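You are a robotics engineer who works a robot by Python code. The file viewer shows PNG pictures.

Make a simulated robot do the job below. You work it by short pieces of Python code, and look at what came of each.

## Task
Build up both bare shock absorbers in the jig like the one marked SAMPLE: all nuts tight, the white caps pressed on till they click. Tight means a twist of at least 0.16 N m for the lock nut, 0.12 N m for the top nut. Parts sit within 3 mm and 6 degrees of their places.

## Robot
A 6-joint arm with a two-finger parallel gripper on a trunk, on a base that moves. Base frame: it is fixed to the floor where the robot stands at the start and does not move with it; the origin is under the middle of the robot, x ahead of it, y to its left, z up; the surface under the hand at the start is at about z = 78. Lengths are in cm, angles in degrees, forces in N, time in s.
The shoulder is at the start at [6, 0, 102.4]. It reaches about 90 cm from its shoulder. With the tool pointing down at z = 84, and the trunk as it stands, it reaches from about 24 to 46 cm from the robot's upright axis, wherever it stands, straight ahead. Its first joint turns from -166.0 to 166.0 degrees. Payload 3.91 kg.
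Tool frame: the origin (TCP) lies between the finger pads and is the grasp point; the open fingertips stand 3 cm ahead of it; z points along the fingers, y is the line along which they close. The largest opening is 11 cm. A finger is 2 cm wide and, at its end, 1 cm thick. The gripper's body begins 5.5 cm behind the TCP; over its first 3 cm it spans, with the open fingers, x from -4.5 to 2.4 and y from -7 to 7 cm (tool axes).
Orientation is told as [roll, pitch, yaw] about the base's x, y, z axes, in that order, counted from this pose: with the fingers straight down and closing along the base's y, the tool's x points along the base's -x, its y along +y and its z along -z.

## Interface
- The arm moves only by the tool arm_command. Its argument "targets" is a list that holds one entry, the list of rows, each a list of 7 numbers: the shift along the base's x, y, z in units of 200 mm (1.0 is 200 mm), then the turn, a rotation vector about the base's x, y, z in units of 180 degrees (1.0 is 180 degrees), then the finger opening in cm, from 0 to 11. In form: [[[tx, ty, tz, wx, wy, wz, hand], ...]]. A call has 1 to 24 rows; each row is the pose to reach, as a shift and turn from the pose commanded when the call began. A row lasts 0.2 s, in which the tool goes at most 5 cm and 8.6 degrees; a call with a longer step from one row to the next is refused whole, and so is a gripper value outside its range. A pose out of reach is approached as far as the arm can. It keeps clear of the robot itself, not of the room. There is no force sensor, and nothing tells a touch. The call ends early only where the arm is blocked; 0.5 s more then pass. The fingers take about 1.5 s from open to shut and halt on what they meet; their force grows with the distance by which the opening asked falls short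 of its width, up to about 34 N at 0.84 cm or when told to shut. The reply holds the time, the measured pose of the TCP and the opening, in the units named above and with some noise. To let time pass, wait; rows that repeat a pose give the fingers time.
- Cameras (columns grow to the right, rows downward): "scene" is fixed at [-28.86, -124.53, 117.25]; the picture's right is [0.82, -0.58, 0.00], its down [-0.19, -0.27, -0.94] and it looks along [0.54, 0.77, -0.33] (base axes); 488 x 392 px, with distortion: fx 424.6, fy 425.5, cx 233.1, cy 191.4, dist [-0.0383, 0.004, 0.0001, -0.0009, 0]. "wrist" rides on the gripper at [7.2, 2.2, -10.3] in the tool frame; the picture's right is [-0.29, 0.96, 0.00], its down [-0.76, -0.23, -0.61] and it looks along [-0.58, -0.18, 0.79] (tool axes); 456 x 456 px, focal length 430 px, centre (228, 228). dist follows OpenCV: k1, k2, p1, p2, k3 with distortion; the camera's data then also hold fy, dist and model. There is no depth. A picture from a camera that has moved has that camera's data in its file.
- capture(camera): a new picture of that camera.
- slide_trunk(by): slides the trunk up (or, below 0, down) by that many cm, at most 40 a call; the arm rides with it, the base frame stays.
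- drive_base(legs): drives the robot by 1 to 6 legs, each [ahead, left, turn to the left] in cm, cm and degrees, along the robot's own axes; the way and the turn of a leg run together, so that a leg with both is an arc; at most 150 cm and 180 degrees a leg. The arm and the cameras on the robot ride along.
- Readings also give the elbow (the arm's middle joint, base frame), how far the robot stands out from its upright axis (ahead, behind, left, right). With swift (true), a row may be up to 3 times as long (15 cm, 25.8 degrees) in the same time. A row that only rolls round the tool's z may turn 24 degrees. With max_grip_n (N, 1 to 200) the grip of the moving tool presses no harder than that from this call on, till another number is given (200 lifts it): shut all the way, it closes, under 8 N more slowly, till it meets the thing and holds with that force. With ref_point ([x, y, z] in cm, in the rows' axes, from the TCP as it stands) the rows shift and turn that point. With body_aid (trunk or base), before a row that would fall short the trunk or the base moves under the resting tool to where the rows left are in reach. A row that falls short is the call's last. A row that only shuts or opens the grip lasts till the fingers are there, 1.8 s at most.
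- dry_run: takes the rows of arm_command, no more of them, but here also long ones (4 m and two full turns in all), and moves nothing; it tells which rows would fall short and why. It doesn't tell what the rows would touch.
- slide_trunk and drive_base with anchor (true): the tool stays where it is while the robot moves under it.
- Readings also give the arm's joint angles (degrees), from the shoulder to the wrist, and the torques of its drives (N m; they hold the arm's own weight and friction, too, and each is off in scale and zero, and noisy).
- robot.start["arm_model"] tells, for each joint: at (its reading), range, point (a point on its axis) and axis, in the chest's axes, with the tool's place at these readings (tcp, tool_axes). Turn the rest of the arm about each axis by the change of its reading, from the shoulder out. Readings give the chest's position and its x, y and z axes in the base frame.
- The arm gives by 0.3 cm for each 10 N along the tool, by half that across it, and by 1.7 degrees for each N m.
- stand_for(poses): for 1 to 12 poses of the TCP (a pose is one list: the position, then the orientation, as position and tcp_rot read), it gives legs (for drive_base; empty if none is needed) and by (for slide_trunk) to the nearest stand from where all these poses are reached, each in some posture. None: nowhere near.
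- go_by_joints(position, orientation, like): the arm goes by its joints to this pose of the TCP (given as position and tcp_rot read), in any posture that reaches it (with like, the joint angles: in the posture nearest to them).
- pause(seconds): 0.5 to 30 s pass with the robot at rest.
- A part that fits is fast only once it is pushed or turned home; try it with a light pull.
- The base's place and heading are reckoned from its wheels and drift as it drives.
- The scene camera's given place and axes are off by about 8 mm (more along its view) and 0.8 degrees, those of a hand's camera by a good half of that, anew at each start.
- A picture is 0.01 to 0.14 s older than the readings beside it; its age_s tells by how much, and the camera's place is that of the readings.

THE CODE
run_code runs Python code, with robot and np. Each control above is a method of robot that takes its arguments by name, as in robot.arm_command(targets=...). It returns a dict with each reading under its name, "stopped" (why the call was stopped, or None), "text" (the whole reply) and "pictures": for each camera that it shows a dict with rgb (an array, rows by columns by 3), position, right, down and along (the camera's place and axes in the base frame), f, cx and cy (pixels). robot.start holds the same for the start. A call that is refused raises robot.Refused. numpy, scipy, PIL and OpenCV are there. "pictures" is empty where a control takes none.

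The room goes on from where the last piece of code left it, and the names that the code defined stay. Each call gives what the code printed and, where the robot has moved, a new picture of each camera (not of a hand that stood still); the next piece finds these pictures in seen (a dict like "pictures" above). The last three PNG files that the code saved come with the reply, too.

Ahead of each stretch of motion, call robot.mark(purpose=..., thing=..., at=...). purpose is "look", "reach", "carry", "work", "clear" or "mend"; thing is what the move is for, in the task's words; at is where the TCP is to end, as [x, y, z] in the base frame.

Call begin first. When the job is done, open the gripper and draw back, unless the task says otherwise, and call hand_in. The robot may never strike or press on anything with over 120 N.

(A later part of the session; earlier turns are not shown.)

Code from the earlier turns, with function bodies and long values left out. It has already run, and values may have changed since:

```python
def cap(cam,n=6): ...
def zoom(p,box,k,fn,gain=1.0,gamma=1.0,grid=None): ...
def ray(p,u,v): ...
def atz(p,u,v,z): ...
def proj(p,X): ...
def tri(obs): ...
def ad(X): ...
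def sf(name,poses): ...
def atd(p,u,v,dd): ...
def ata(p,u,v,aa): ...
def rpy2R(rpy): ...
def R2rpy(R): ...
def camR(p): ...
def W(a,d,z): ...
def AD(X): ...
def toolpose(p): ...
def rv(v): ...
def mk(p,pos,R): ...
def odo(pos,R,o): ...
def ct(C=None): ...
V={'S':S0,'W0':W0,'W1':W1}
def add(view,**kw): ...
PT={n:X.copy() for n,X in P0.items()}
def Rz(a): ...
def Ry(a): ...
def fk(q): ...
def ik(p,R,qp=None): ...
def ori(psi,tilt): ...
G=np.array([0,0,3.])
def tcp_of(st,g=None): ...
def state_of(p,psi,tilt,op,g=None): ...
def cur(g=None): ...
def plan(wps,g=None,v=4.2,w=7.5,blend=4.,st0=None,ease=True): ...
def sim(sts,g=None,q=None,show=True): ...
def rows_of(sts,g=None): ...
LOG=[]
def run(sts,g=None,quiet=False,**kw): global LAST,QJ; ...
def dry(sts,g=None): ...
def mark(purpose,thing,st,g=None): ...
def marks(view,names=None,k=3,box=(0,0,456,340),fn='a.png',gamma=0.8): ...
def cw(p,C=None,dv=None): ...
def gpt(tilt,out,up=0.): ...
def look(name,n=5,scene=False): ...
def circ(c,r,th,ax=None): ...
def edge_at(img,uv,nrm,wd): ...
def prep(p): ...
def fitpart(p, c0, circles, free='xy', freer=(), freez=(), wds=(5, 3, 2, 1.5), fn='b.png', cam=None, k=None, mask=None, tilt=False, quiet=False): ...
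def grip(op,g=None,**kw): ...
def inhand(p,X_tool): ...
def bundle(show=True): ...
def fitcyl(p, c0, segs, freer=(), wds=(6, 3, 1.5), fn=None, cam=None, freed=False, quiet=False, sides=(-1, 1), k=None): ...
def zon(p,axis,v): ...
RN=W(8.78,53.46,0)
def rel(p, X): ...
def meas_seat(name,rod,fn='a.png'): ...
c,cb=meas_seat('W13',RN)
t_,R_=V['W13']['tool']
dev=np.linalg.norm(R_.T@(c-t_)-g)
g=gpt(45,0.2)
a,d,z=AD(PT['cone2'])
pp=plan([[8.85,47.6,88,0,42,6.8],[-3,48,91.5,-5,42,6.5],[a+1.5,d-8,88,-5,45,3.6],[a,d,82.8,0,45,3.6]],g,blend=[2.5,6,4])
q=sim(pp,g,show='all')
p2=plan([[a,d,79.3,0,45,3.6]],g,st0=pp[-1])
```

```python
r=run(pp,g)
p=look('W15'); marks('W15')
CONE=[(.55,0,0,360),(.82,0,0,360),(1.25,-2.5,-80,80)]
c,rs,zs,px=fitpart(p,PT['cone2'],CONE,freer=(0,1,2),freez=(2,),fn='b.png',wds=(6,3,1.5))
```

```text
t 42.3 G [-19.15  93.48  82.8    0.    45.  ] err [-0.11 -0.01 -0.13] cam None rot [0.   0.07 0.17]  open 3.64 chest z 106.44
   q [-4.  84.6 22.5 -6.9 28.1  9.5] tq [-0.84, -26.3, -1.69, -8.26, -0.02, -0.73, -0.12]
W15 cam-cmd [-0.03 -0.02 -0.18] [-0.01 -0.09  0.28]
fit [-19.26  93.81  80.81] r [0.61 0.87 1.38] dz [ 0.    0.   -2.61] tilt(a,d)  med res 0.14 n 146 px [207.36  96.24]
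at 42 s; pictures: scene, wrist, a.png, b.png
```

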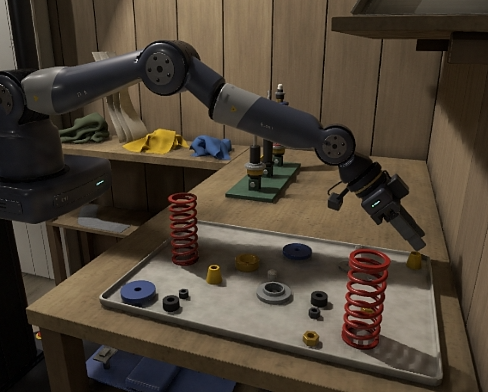

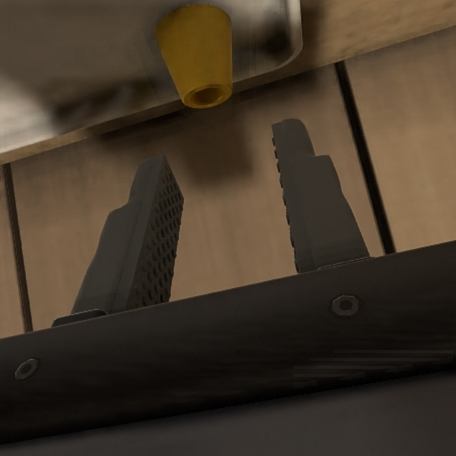

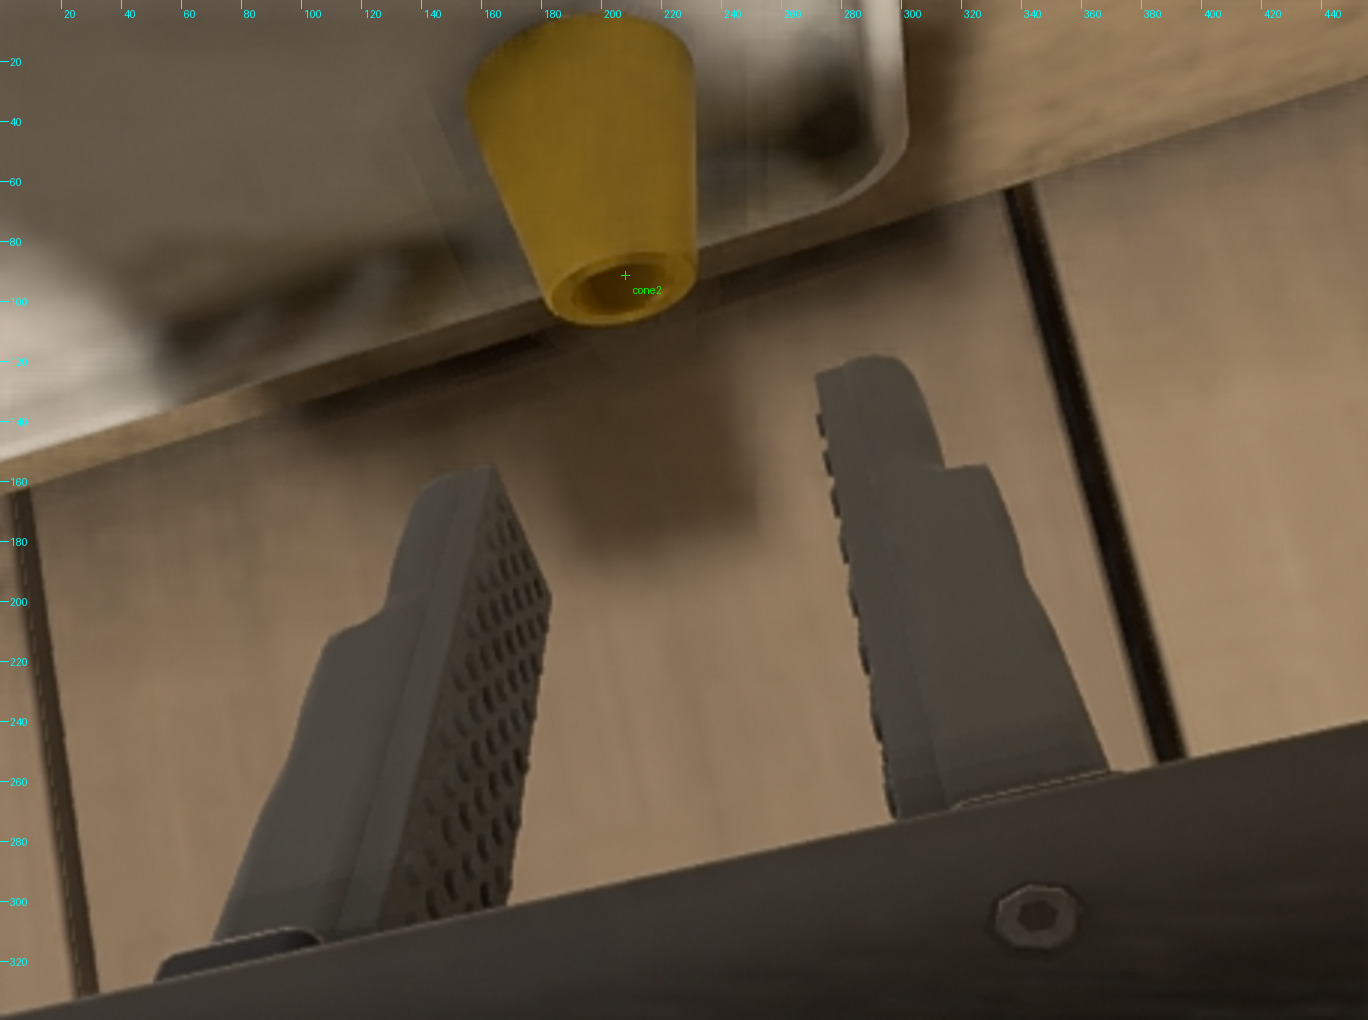

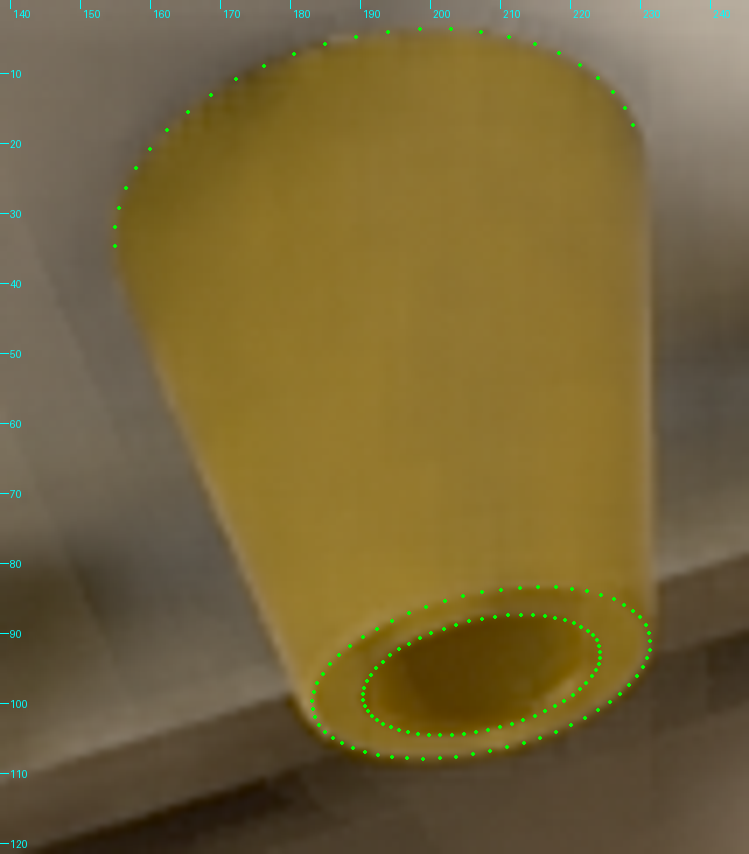

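```python
add('W15',cone2=px)
r=run(plan([[-19.22,93.68,79.1,0,45,3.6]],g,v=2),g)
r=grip(0,g,max_grip_n=14)
p=look('W16'); t_,R_=p['tool']
CONE=[(.6,0,0,360),(.86,0,0,360),(1.365,-2.58,-70,70)]
c,rs,zs,px=fitpart(p,t_+R_@gpt(45,.2,1.85),CONE,free='xyz',fn='a.png',wds=(8,4,1.5)); print('in tool',R_.T@(c-t_),gpt(45,.2,1.85))
```

```text
t 43.4 G [-19.22  93.68  79.1    0.    45.  ] err [ 0.12 -0.07 -0.08] cam None rot [0.   0.07 0.17]  open 3.64 chest z 106.44
   q [-4.  89.5 18.5 -7.1 27.2  9.7] tq [-0.99, -26.62, -1.49, -8.1, 0.0, -0.77, -0.1]
t 44.7 G [-19.22  93.68  79.1    0.    45.  ] err [-0.07  0.04 -0.08] cam None rot [ 0.3 -0.   0.2]  open 2.4 chest z 106.45
   q [-3.9 89.8 17.8 -7.1 27.8  9.6] tq [-1.02, -25.68, -1.37, -8.41, 0.01, -0.55, -0.1]
W16 cam-cmd [-0.05  0.05 -0.1 ] [ 0.17 -0.23  0.28]
fit [-19.33  93.7   80.87] r [0.6  0.86 1.36] dz [ 0.    0.   -2.58] tilt(a,d)  med res 0.36 n 143 px [226.63 194.04]
in tool [-0.44 -0.06  1.81] [-0.45  0.    1.83]
at 45 s; pictures: scene, wrist, a.png
```

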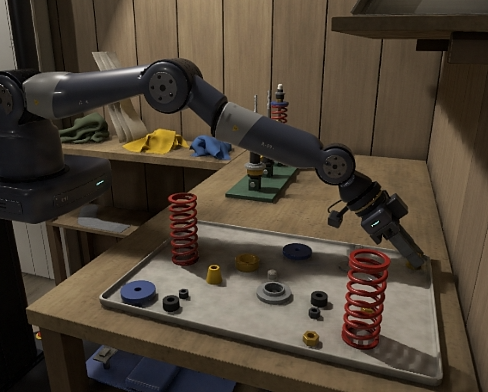

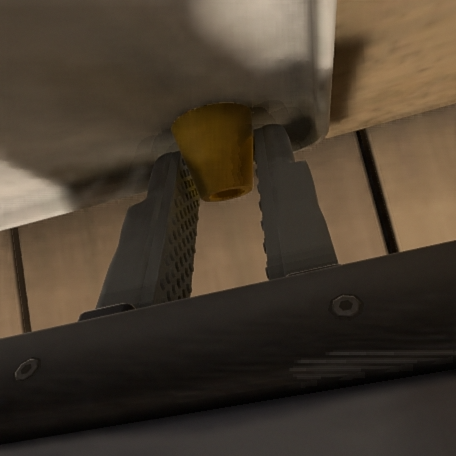

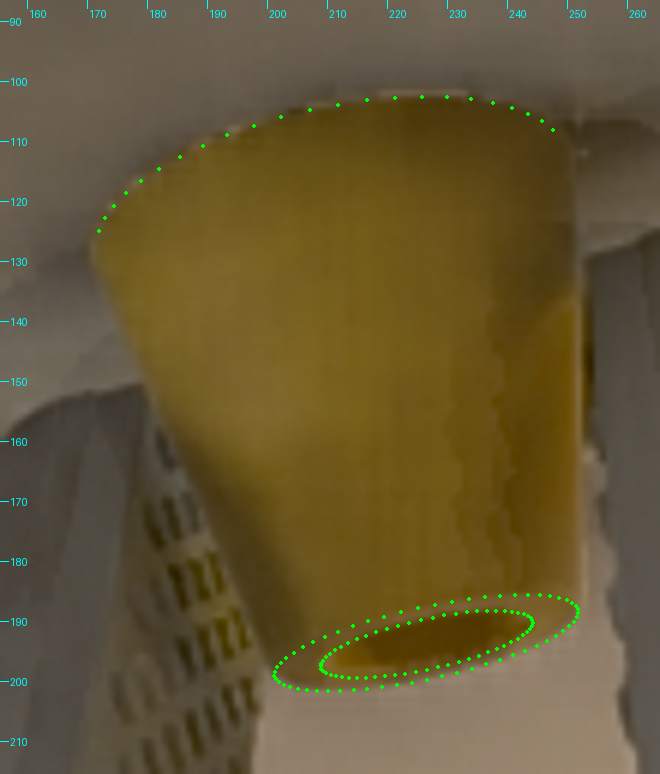

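```python
def plan(wps,g=None,v=4.2,w=7.5,blend=4.,st0=None,ease=True):
    P=[cur(g) if st0 is None else np.array(st0,float)]+[np.array(x,float) for x in wps]
    def L(a,b):
        pa,Ra=tcp_of(a,g);pb,Rb=tcp_of(b,g)
        return max(np.linalg.norm(pa-pb)/v,np.hypot(a[3]-b[3],a[4]-b[4])/w,1e-6)
    D=[P[0]]
    for i in range(1,len(P)-1):
        la=np.linalg.norm((P[i]-P[i-1])[:3]);lb=np.linalg.norm((P[i+1]-P[i])[:3])
        b=blend[i-1] if hasattr(blend,'__len__') else blend
        A=P[i]+(P[i-1]-P[i])*min(.5,b/max(la,1e-6));B=P[i]+(P[i+1]-P[i])*min(.5,b/max(lb,1e-6))
        D+=[D[-1]+(A-D[-1])*t for t in np.linspace(0,1,20)[1:]]
        D+=[(1-t)**2*A+2*t*(1-t)*P[i]+t*t*B for t in np.linspace(0,1,12)[1:]]
    D+=[D[-1]+(P[-1]-D[-1])*t for t in np.linspace(0,1,20)[1:]]
    D=np.array(D); s_=np.r_[0,np.cumsum([L(a,b) for a,b in zip(D[:-1],D[1:])])]; T=s_[-1]
    if ease and T>1.2:
        up=[.4,.8]+[1]*200; dn=([.1,.3,.55,.8] if T>4 else [.3,.65])+[1]*200; n=int(T)
        while True:
            st=np.array([min(up[i],dn[n-1-i]) for i in range(n)])
            if st.sum()>=T: break
            n+=1
    else: st=np.ones(max(1,int(np.ceil(T))))
    u=np.cumsum(st)/st.sum()*T
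    return np.array([[np.interp(x,s_,D[:,k]) for k in range(6)] for x in u])
g=np.array([1.38,-0.04,3.63]); s0=cur(g)
mark('carry','yellow bump stop onto the first shock absorber',[8.82,53.45,91.3,0,45,0],g)
pp=plan([[s0[0],s0[1],85,0,45,0],[0,62,107.5,-3,45,0],[8.82,53.45,107.5,0,45,0],[8.82,53.45,105.2,0,45,0]],g,blend=[4,5,1.2]); q=sim(pp,g)
r=run(pp,g)
p=look('W17',scene=True); t_,R_=p['tool']
c,rs,zs,px=fitpart(p,t_+R_@np.array([-.44,-.04,1.81]),CONE,free='xyz',tilt=True,fn='a.png',wds=(5,3,1.5)); print('in tool',R_.T@(c-t_))
zoom(p,(150,20,290,210),6,'b.png',gamma=.7,grid=10); zoom(V['SW17'],(230,65,285,120),16,'c.png',gamma=.7,grid=5)
cb,nb=fitcyl(p,RN,[(.39,101.5,103.8)],wds=(10,4,1.5)); print((cb-t_-R_@g)@nb, AD(t_+R_@g))
```

```text
19 rows; q end [-50.  27.  88. -51.  46.  82.] min [-50.  25.  19. -51.  21.  10.] max [-4. 88. 88. -7. 47. 82.] min|J6| 21.0 reach 68.0 step 11.0
t 49.4 G [  8.82  53.45 105.2    0.    45.  ] err [0.07 0.11 0.04] cam None rot [-0.2  -0.21 -0.21]  open 2.39 chest z 106.44
   q [-50.5  27.5  87.3 -50.5  46.   81.7] tq [-0.31, -14.14, -1.45, -7.67, -0.47, -0.07, -0.12]
W17 cam-cmd [ 0.13 -0.06 -0.05] [-0.06 -0.29 -0.07]
fit [  8.91  53.43 107.78] r [0.6  0.86 1.36] dz [ 0.    0.   -2.58] tilt(a,d) [0.   0.61] med res 0.31 n 143 px [226.89 193.71]
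in tool [-0.41 -0.04  1.77]
cyl [ 8.8  53.46] normal [0.98 0.17] shift [0.02 0.  ] r [] res 0.12
-0.10328887387518683 [  8.9   53.48 105.2 ]
at 49 s; pictures: scene, wrist, a.png, b.png, c.png
```

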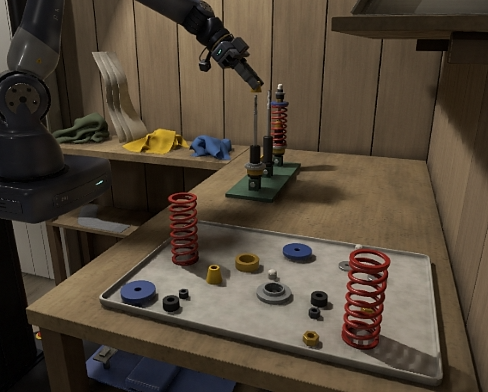

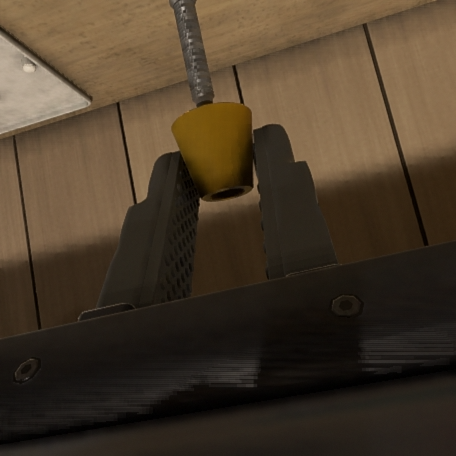

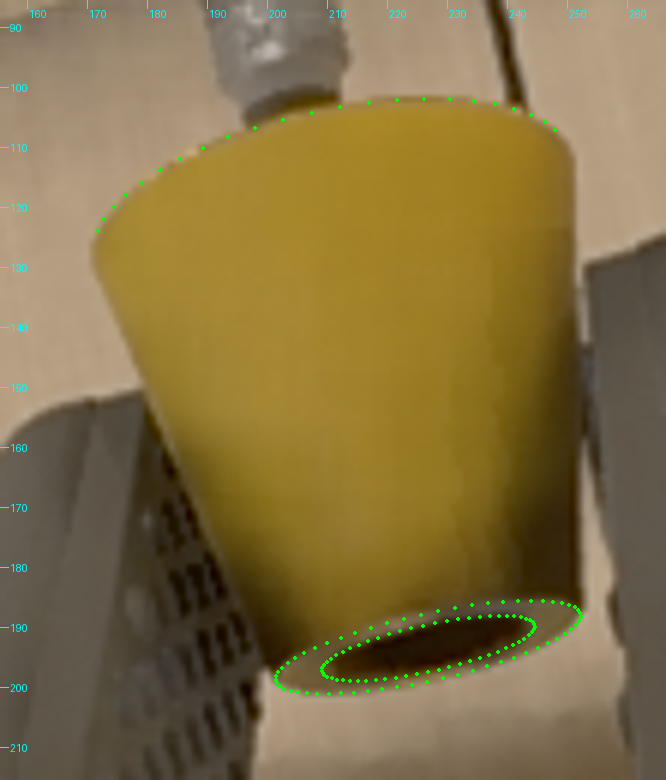

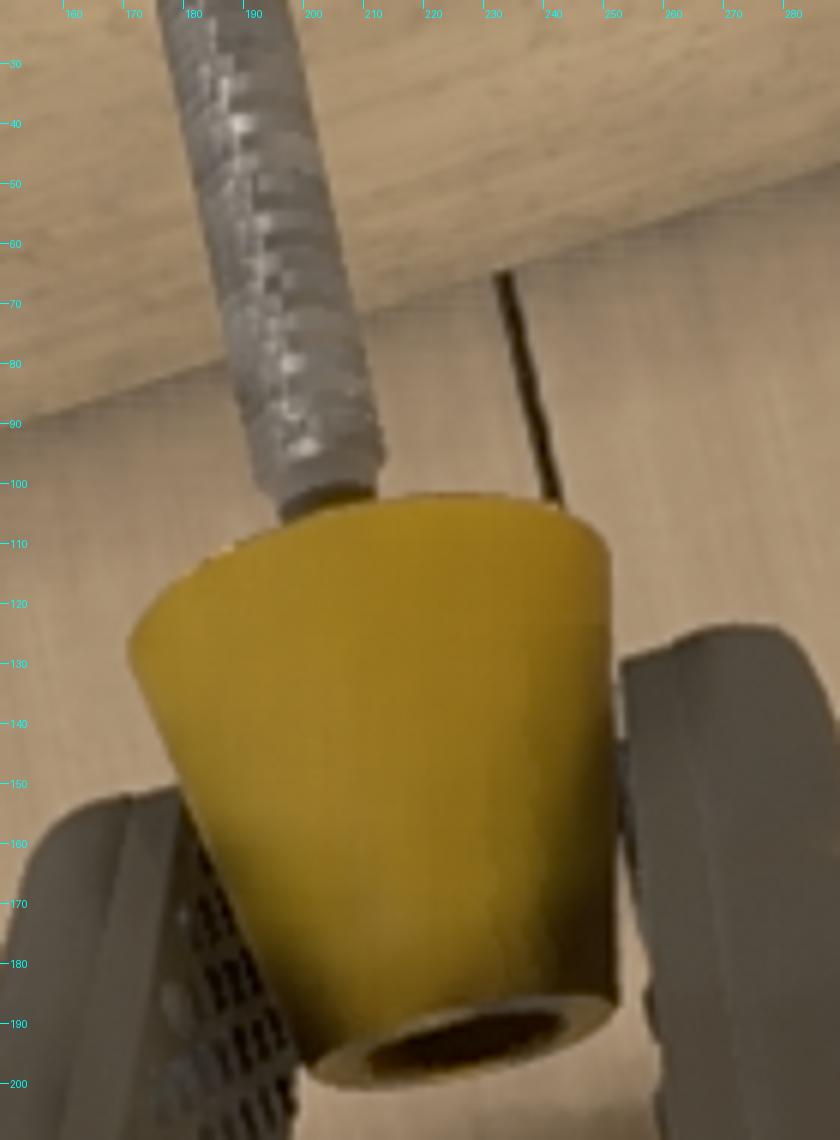

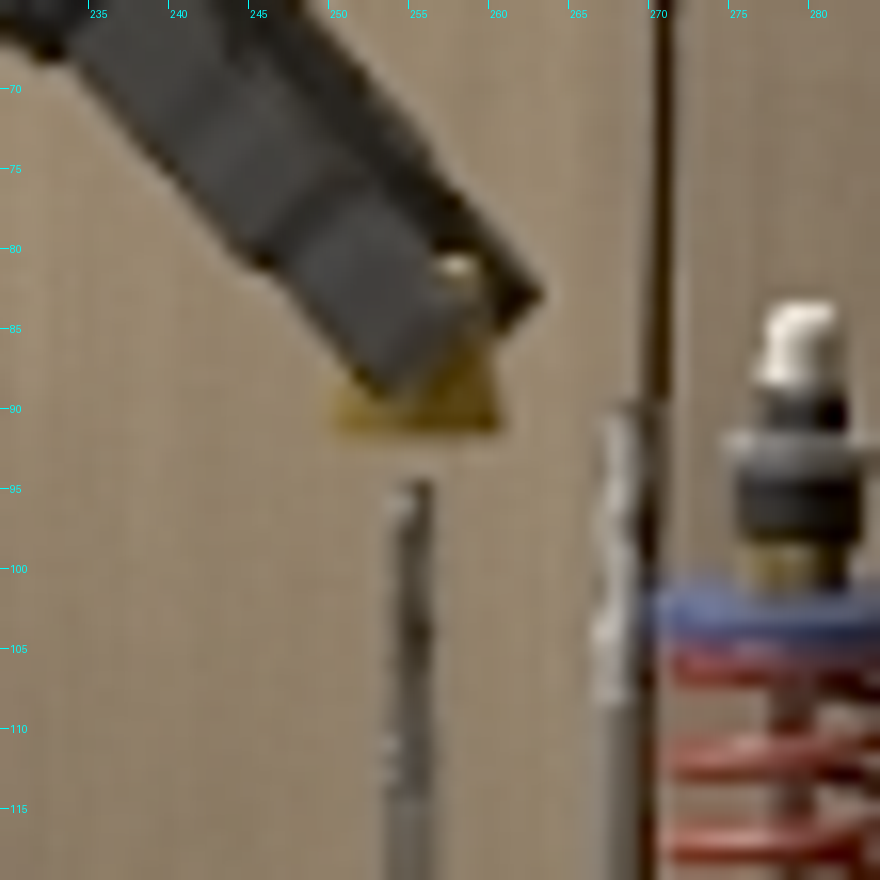

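```python
def held_fit(name,model,gt,fn='a.png',scene=False,wds=(5,3,1.5),tilt=True):
    p=look(name,scene=scene); t_,R_=p['tool']
    c,rs,zs,px=fitpart(p,t_+R_@gt,model,free='xyz',tilt=tilt,fn=fn,wds=wds); x=R_.T@(c-t_); print('in tool',x); return p,c,x
gt=np.array([-.42,-.04,1.79])
r=run([[8.75,53.42,104.8,0,45,0],[8.75,53.42,104.3,0,45,0],[8.75,53.43,103.7,0,45,0],[8.76,53.44,103.1,0,45,0]],g)
p,c,x=held_fit('W18',CONE,gt)
if np.linalg.norm(x-gt)<.2:
    r=run(plan([[8.8,53.5,98.3,0,45,0]],g,v=1.6),g)
    p,c,x=held_fit('W19',CONE,gt)
    if np.linalg.norm(x-gt)<.25:
        r=run(plan([[8.82,53.52,91.6,0,45,0]],g,v=2.2),g); p,c,x=held_fit('W20',CONE,gt)
```

```text
t 50.6 G [  8.76  53.44 103.1    0.    45.  ] err [ 0.03  0.11 -0.03] cam None rot [-0.   -0.21 -0.11]  open 2.39 chest z 106.44
   q [-50.4  29.1  89.  -53.2  43.9  85.3] tq [-0.4, -13.63, -1.47, -8.01, -0.52, -0.02, -0.17]
W18 cam-cmd [0.01 0.08 0.05] [-0.05 -0.31 -0.16]
fit [  8.78  53.5  105.68] r [0.6  0.86 1.36] dz [ 0.    0.   -2.58] tilt(a,d) [0.28 0.67] med res 0.37 n 143 px [227.2  193.65]
in tool [-0.41 -0.03  1.78]
t 51.9 G [ 8.8 53.5 98.3  0.  45. ] err [-0.05  0.06  0.01] cam None rot [ 0.1  -0.14 -0.24]  open 2.39 chest z 106.43
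   q [-50.3  33.7  91.9 -60.1  39.7  94.6] tq [-0.77, -14.91, -1.45, -6.97, -0.43, 0.2, -0.18]
W19 cam-cmd [-0.02 -0.13 -0.03] [-0.06 -0.33 -0.09]
fit [  8.75  53.46 100.87] r [0.6  0.86 1.36] dz [ 0.    0.   -2.58] tilt(a,d) [-0.15  2.21] med res 0.43 n 143 px [226.99 194.19]
in tool [-0.44 -0.05  1.8 ]
t 53.4 G [ 8.82 53.52 91.6   0.   45.  ] err [ 0.04  0.03 -0.06] cam None rot [-0.   -0.21 -0.11]  open 2.35 chest z 106.43
   q [-50.5  41.5  93.7 -71.4  35.9 109. ] tq [-0.73, -16.62, -1.26, -6.04, -0.43, 0.04, -0.09]
W20 cam-cmd [ 0.2  -0.06  0.02] [-0.1  -0.34 -0.07]
fit [ 8.91 53.41 94.15] r [0.6  0.86 1.36] dz [ 0.    0.   -2.58] tilt(a,d) [-0.47  0.81] med res 0.28 n 141 px [225.88 193.29]
in tool [-0.37 -0.06  1.75]
at 53 s; pictures: scene, wrist, a.png
```

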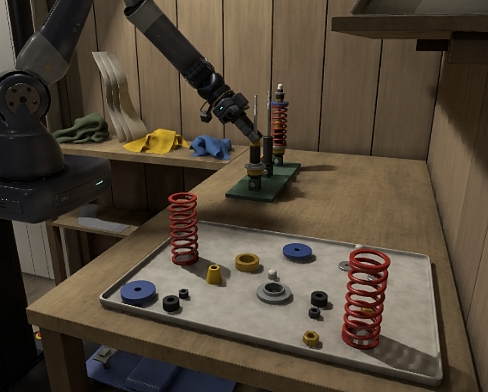

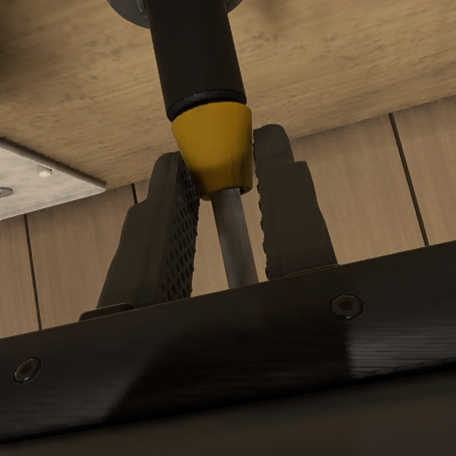

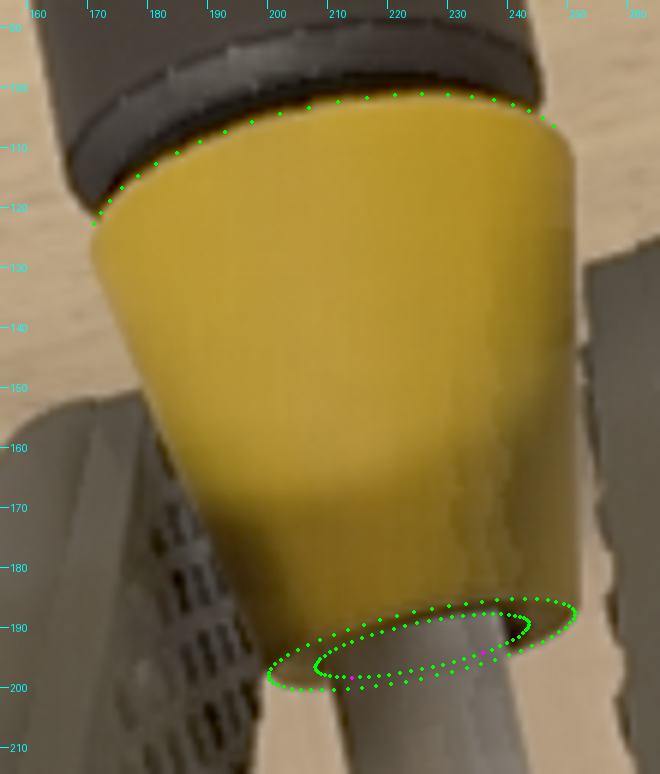

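```python
mark('clear','yellow bump stop',[8.8,49,93,0,45,4],g)
r=run([[8.8,53.5,91.42,0,45,0]],g,quiet=True)
r=grip(4,g,quiet=True)
g=G.copy(); a,d,z=AD(PT['springA'])
mark('reach','spring for the first shock absorber',[a,d,88.7,0,0,7],g)
pp=plan([[8.8,48.8,94.5,0,43,4.2],[-4,48,98,0,30,6],[a,d,97,0,0,7],[a,d,92.5,0,0,7]],g,blend=[2,6,2.5]); q=sim(pp,g)
r=run(pp,g)
p=look('W21'); marks('W21')
SPR=[(2.55,0,0,360),(1.9,0,0,360),(2.55,-12.2,-60,60)]
c,rs,zs,px=fitpart(p,PT['springA'],SPR,freer=(0,1),freez=(2,),fn='b.png',wds=(6,3,1.5))
```

```text
15 rows; q end [10. 34. 93.  0. 54. -9.] min [-54.  17.  91. -71.  31.  -9.] max [ 10.  40. 110.   0.  59. 110.] min|J6| 31.0 reach 44.7 step 18.0
t 58.6 G [-31.63  52.76  92.5    0.     0.  ] err [-0.16 -0.01 -0.09] cam None rot [ 0.1 -0.   0.2]  open 7.03 chest z 106.4
   q [10.  33.6 92.9  0.2 53.4 -9.4] tq [-0.79, -14.48, -1.59, -6.22, 0.05, 0.06, -0.13]
W21 cam-cmd [-0.18 -0.17 -0.05] [-0.14  0.1   0.29]
fit [-31.7   52.86  90.54] r [2.55 1.94 2.55] dz [  0.     0.   -12.19] tilt(a,d)  med res 0.22 n 140 px [228.59 143.98]
at 59 s; pictures: scene, wrist, a.png, b.png
```

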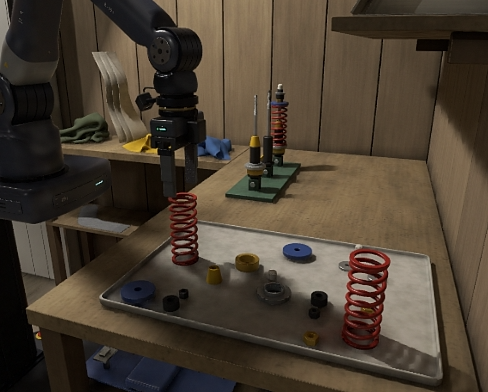

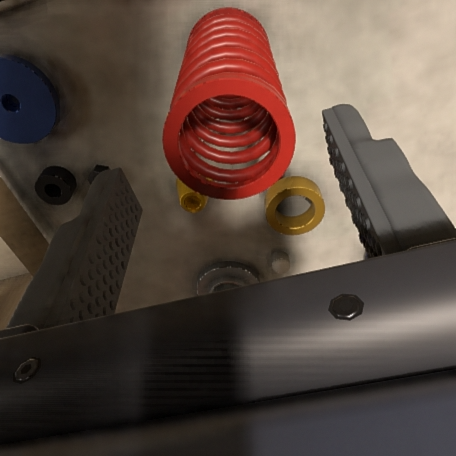

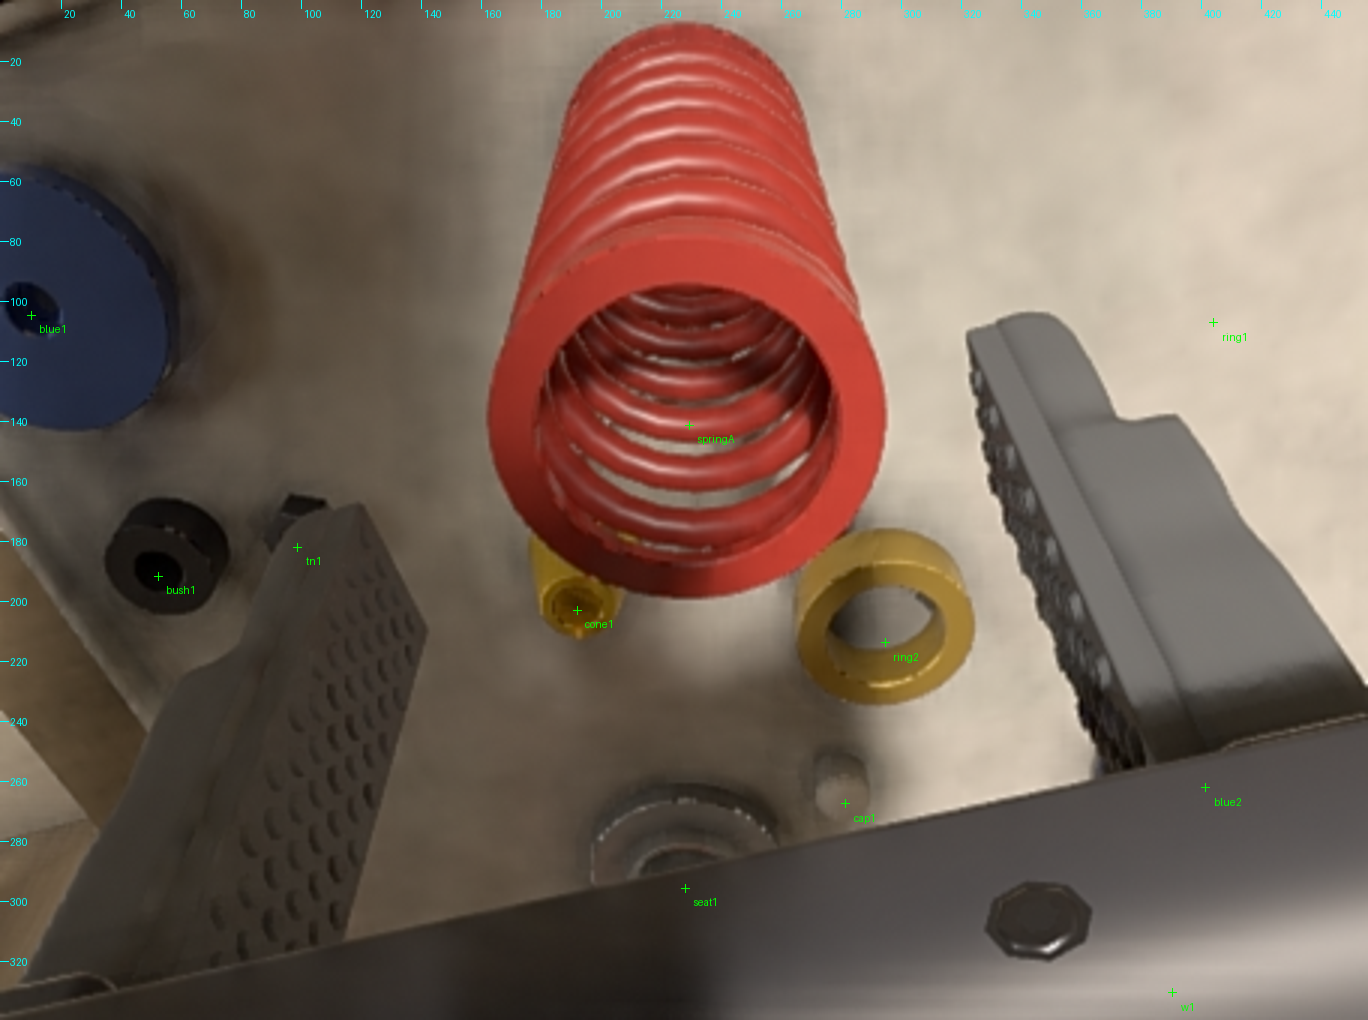

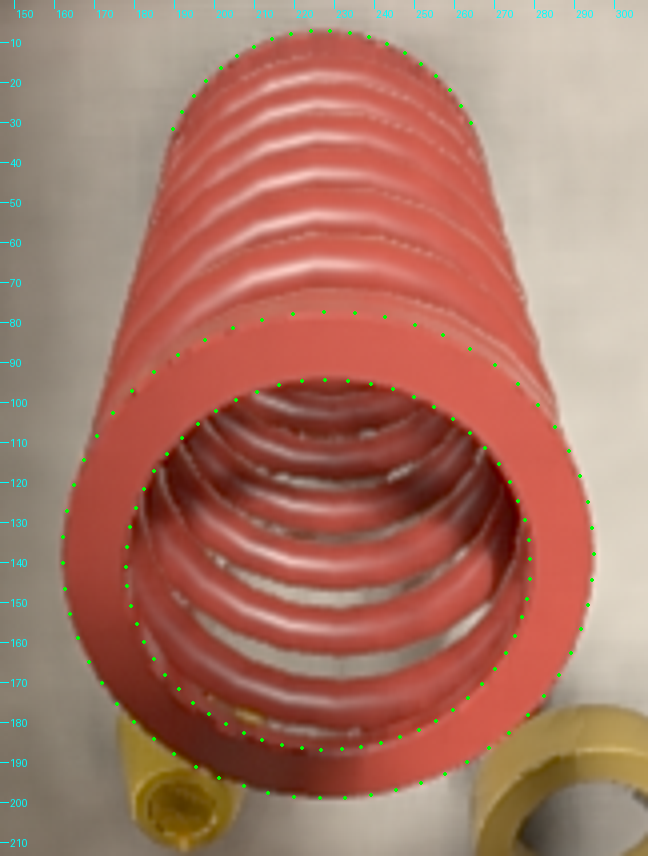

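```python
add('W21',springA=px,blue1=(10.5,102.5),bush1=(52.5,190),cone1=(192.3,201.5),ring2=(294.8,212))
r=run(plan([[-31.62,52.92,88.85,0,0,7]],g,v=2.2),g)
r=grip(0,g,max_grip_n=24)
SPR=[(2.55,0,0,360),(1.94,0,0,360),(2.55,-12.2,-60,60)]
p,c,x=held_fit('W22',SPR,np.array([0,0,1.25]))
```

```text
t 59.9 G [-31.62  52.92  88.85   0.     0.  ] err [-0.12 -0.22 -0.18] cam None rot [ 0.1 -0.   0.2]  open 7.03 chest z 106.41
   q [ 9.9 37.8 94.2  0.2 47.9 -9.3] tq [-1.36, -14.41, -1.43, -6.04, 0.15, 0.25, -0.07]
t 61.3 G [-31.62  52.92  88.85   0.     0.  ] err [-0.08 -0.1  -0.08] cam None rot [ 0.2 -0.   0.2]  open 4.98 chest z 106.41
   q [ 9.9 37.9 94.   0.1 48.1 -9.2] tq [-0.28, -14.3, -1.24, -4.92, 0.02, 0.24, -0.15]
W22 cam-cmd [ 0.03 -0.11 -0.09] [0.03 0.06 0.16]
fit [-31.68  52.9   90.57] r [2.55 1.94 2.55] dz [  0.    0.  -12.2] tilt(a,d) [-0.21  0.01] med res 0.31 n 140 px [224.18 195.21]
in tool [-0.08 -0.03  1.2 ]
at 61 s; pictures: scene, wrist, a.png
```

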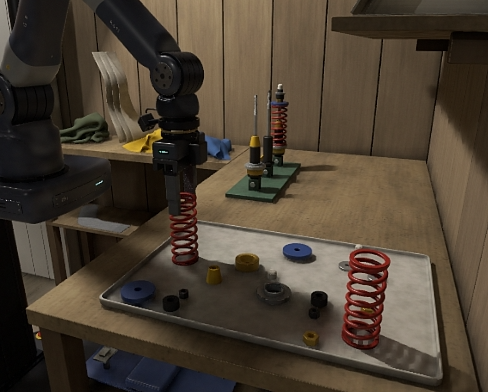

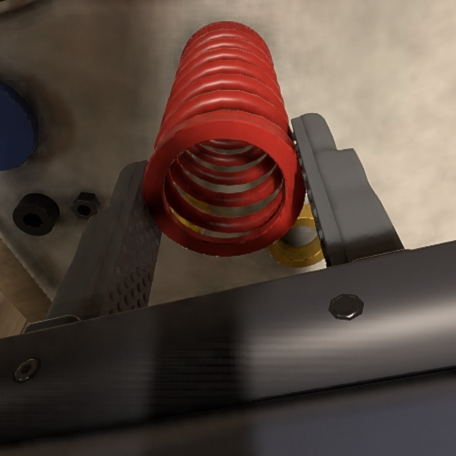

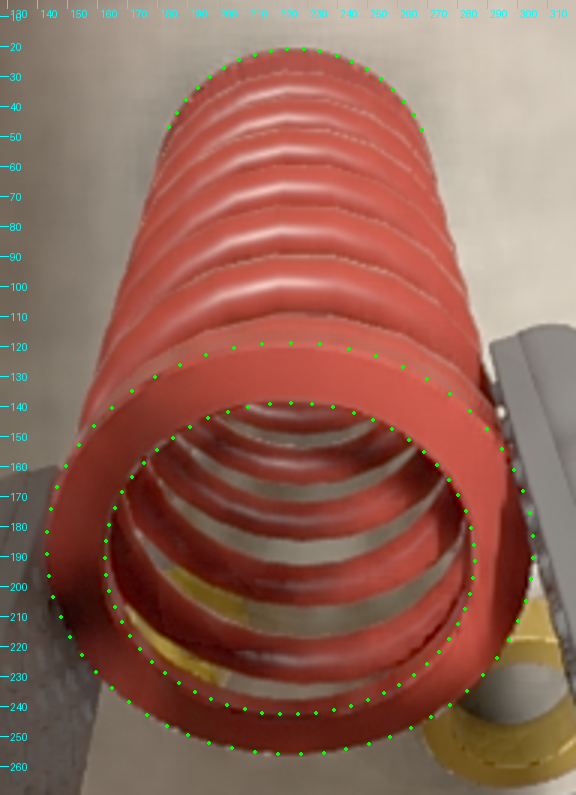

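```python
g=np.array([-.08,-.02,13.4]); s0=cur(g)
mark('carry','spring onto the first shock absorber',[8.8,53.45,86.2,0,0,0],g)
pp=plan([[s0[0],s0[1],90,0,0,0],[-8,53.3,107.5,0,0,0],[8.78,53.45,108,0,0,0],[8.78,53.47,94.6,0,0,0]],g,blend=[5,5,1.8]); q=sim(pp,g); print(pp[-10:,:3])
r=run(pp,g)
p,c,x=held_fit('W23',SPR,np.array([-.08,-.03,1.2]),scene=True)
zoom(V['SW23'],(225,80,295,195),10,'b.png',gamma=.7,grid=10)
```

```text
20 rows; q end [-37.  41.  56.   0.  83.  38.] min [-37.  21.  39.   0.  51.  -9.] max [ 10.  41.  93.   0. 103.  38.] min|J6| 51.0 reach 64.1 step 8.0
[[ -6.14  53.32 107.25]
 [ -2.07  53.35 107.68]
 [  2.02  53.39 107.8 ]
 [  6.12  53.43 107.92]
 [  8.78  53.45 105.87]
 [  8.78  53.46 101.77]
 [  8.78  53.46  98.49]
 [  8.78  53.47  96.24]
 [  8.78  53.47  95.01]
 [  8.78  53.47  94.6 ]]
t 66.5 G [ 8.78 53.47 94.6   0.    0.  ] err [-0.03  0.06 -0.13] cam None rot [ 0.2 -0.1  0.2]  open 4.96 chest z 106.4
   q [-37.2  41.1  56.5   0.1  82.4  37.9] tq [-0.11, -19.17, -1.53, -9.36, 0.12, 0.22, -0.17]
W23 cam-cmd [-0.03 -0.05 -0.2 ] [ 0.05 -0.06  0.17]
fit [  8.75  53.42 106.66] r [2.55 1.94 2.55] dz [  0.    0.  -12.2] tilt(a,d) [-0.06 -1.29] med res 0.22 n 140 px [224.05 194.36]
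in tool [-0.03 -0.02  1.17]
at 66 s; pictures: scene, wrist, a.png, b.png
```

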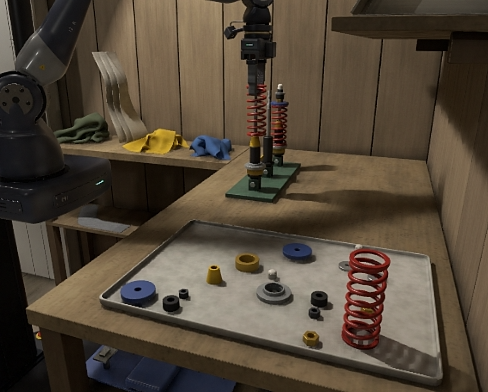

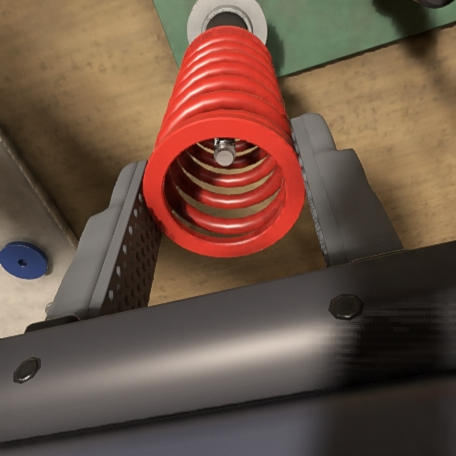

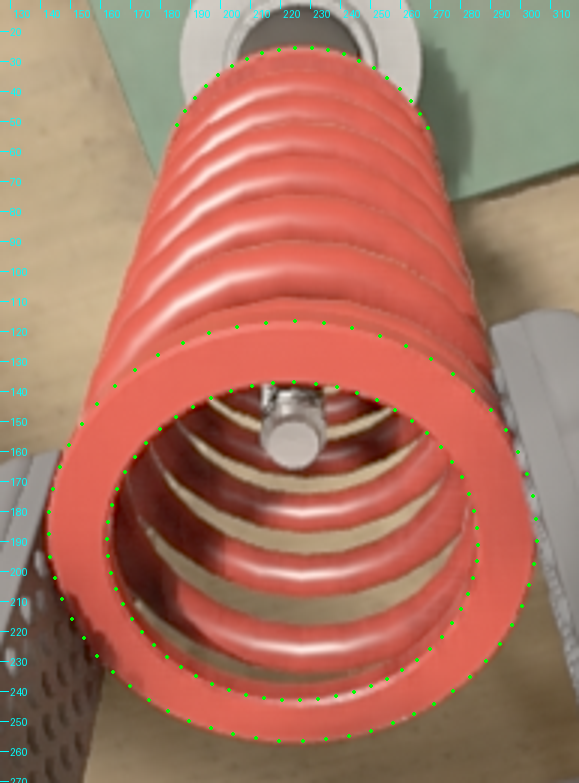

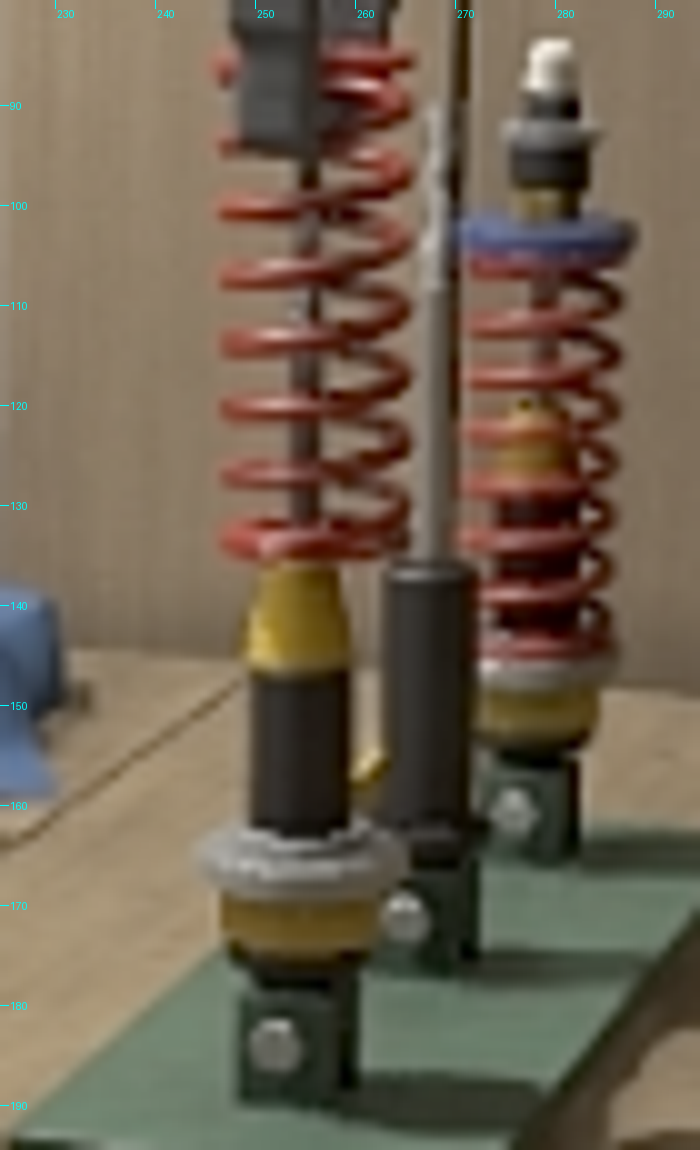

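```python
ctip,rs,zs,px=fitpart(p,[RN[0],RN[1],104.39],[(.3,0,0,360)],freer=(0,),fn='b.png',wds=(3,1.5)); add('W23',tipN=px)
cs_,_,_,_=fitpart(p,[RN[0],RN[1],86.15],[(2.74,0,40,110),(2.74,0,-110,-40)],fn='c.png',wds=(4,2,1.5))
t_,R_=p['tool']; axw=W(np.radians(-.06),np.radians(-1.29),1); g=R_.T@(c-12.2*axw-t_); print(g,cur(g))
pp=plan([[8.8,53.47,93,0,-1.2,0],[8.8,53.47,87.4,0,-1.2,0]],g,v=2.4,blend=1); r=run(pp,g)
p,c,x=held_fit('W24',SPR,np.array([-.03,-.02,1.17]),scene=True)
cs_,_,_,_=fitpart(p,[RN[0],RN[1],86.15],[(2.74,0,-60,60)],fn='c.png',wds=(4,2,1.5))
zoom(V['SW24'],(235,140,280,185),20,'b.png',gamma=.7,grid=5)
```

```text
fit [  8.76  53.36 104.39] r [0.3] dz [0] tilt(a,d)  med res 0.11 n 60 px [224.2  158.06]
fit [ 8.83 53.33 86.15] r [2.74 2.74] dz [0 0] tilt(a,d)  med res 0.31 n 18 px [226.41  31.6 ]
[-0.33  0.01 13.37] [ 8.81 53.72 94.63  0.    0.    0.  ]
t 67.9 G [ 8.8  53.47 87.4   0.   -1.2 ] err [-0.06 -0.01 -0.04] cam None rot [0.  0.1 0.1]  open 4.96 chest z 106.4
   q [-36.8  45.1  62.2   0.9  73.5  37.3] tq [-1.25, -20.5, -1.48, -8.13, 0.11, 0.15, -0.11]
W24 cam-cmd [-0.05 -0.06 -0.14] [0.06 0.06 0.21]
fit [ 8.72 53.39 99.51] r [2.55 1.94 2.55] dz [  0.    0.  -12.2] tilt(a,d) [-0.11 -0.23] med res 0.19 n 137 px [224.06 194.3 ]
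in tool [-0.03 -0.02  1.18]
fit [ 8.9  53.17 86.15] r [2.74] dz [0] tilt(a,d)  med res 0.52 n 20 px [228.    64.74]
at 68 s; pictures: scene, wrist, a.png, c.png, b.png
```

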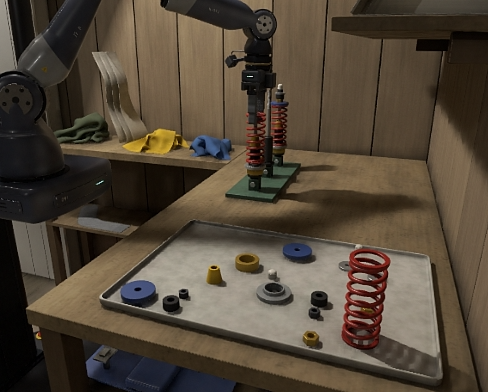

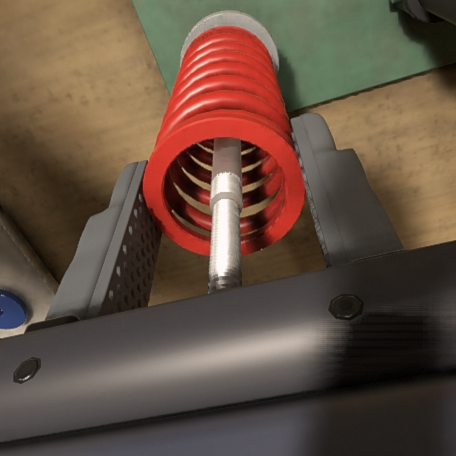

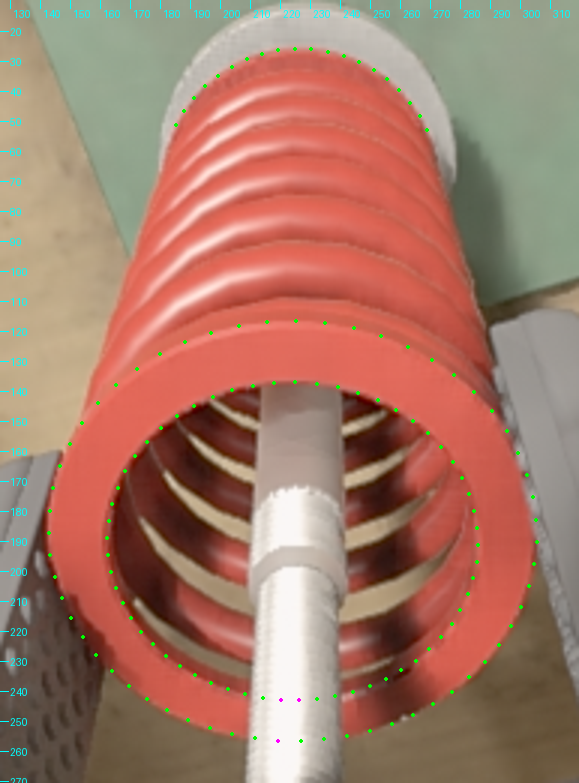

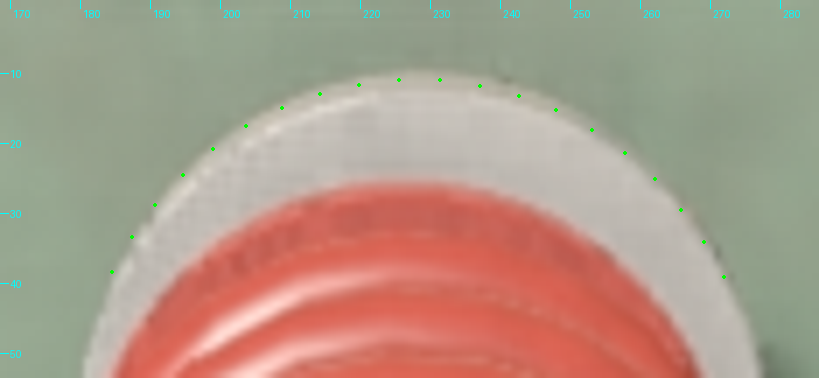

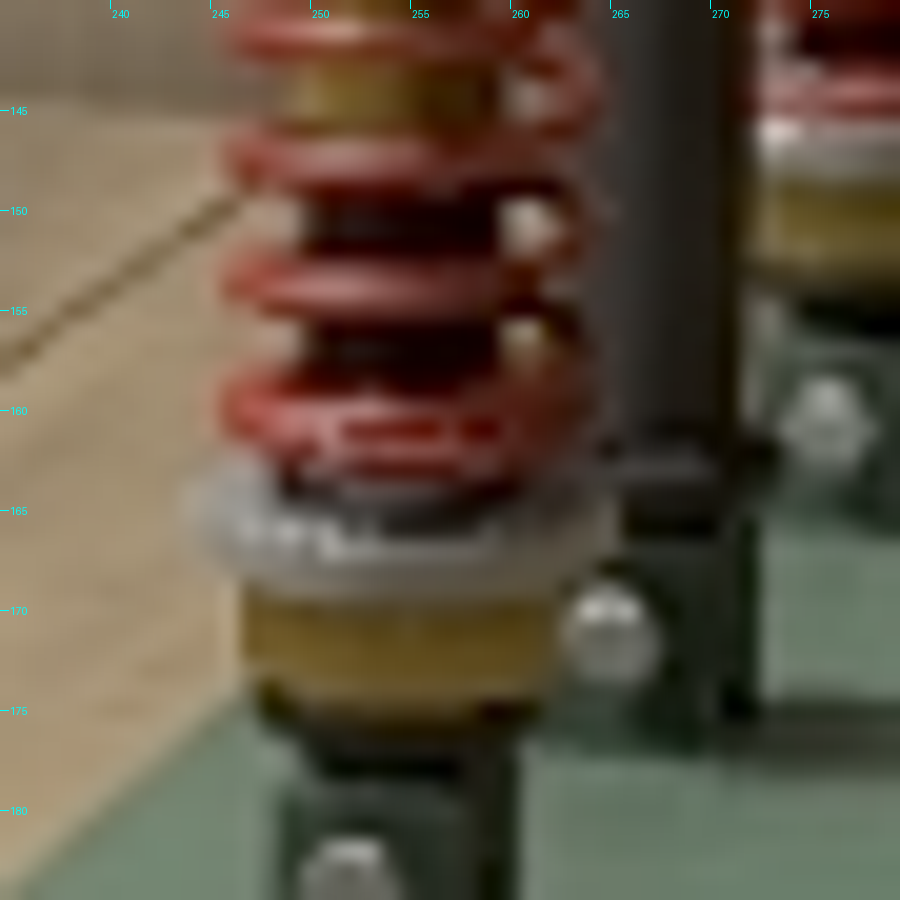

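```python
r=run([[8.87,53.38,87.2,0,-1.2,0],[8.88,53.37,86.8,0,-1.2,0],[8.88,53.37,86.45,0,-1.2,0],[8.88,53.37,86.2,0,-1.2,0]],g)
p,c,x=held_fit('W25',SPR,np.array([-.03,-.02,1.17]),scene=True)
zoom(V['SW25'],(235,140,280,185),20,'b.png',gamma=.7,grid=5)
```

```text
t 68.9 G [ 8.88 53.37 86.2   0.   -1.2 ] err [0.03 0.16 0.27] cam None rot [-0.2  0.   0.1]  open 4.96 chest z 106.41
   q [-37.   45.8  62.9   0.7  72.   37.5] tq [-1.46, -17.0, -1.43, -6.99, 0.3, 0.24, -0.14]
W25 cam-cmd [ 0.02 -0.01  0.22] [-0.26  0.04  0.17]
fit [ 8.87 53.41 98.64] r [2.55 1.94 2.55] dz [  0.    0.  -12.2] tilt(a,d) [-0.08 -0.49] med res 0.21 n 138 px [224.05 194.32]
in tool [-0.04 -0.02  1.18]
at 69 s; pictures: scene, wrist, a.png, b.png
```

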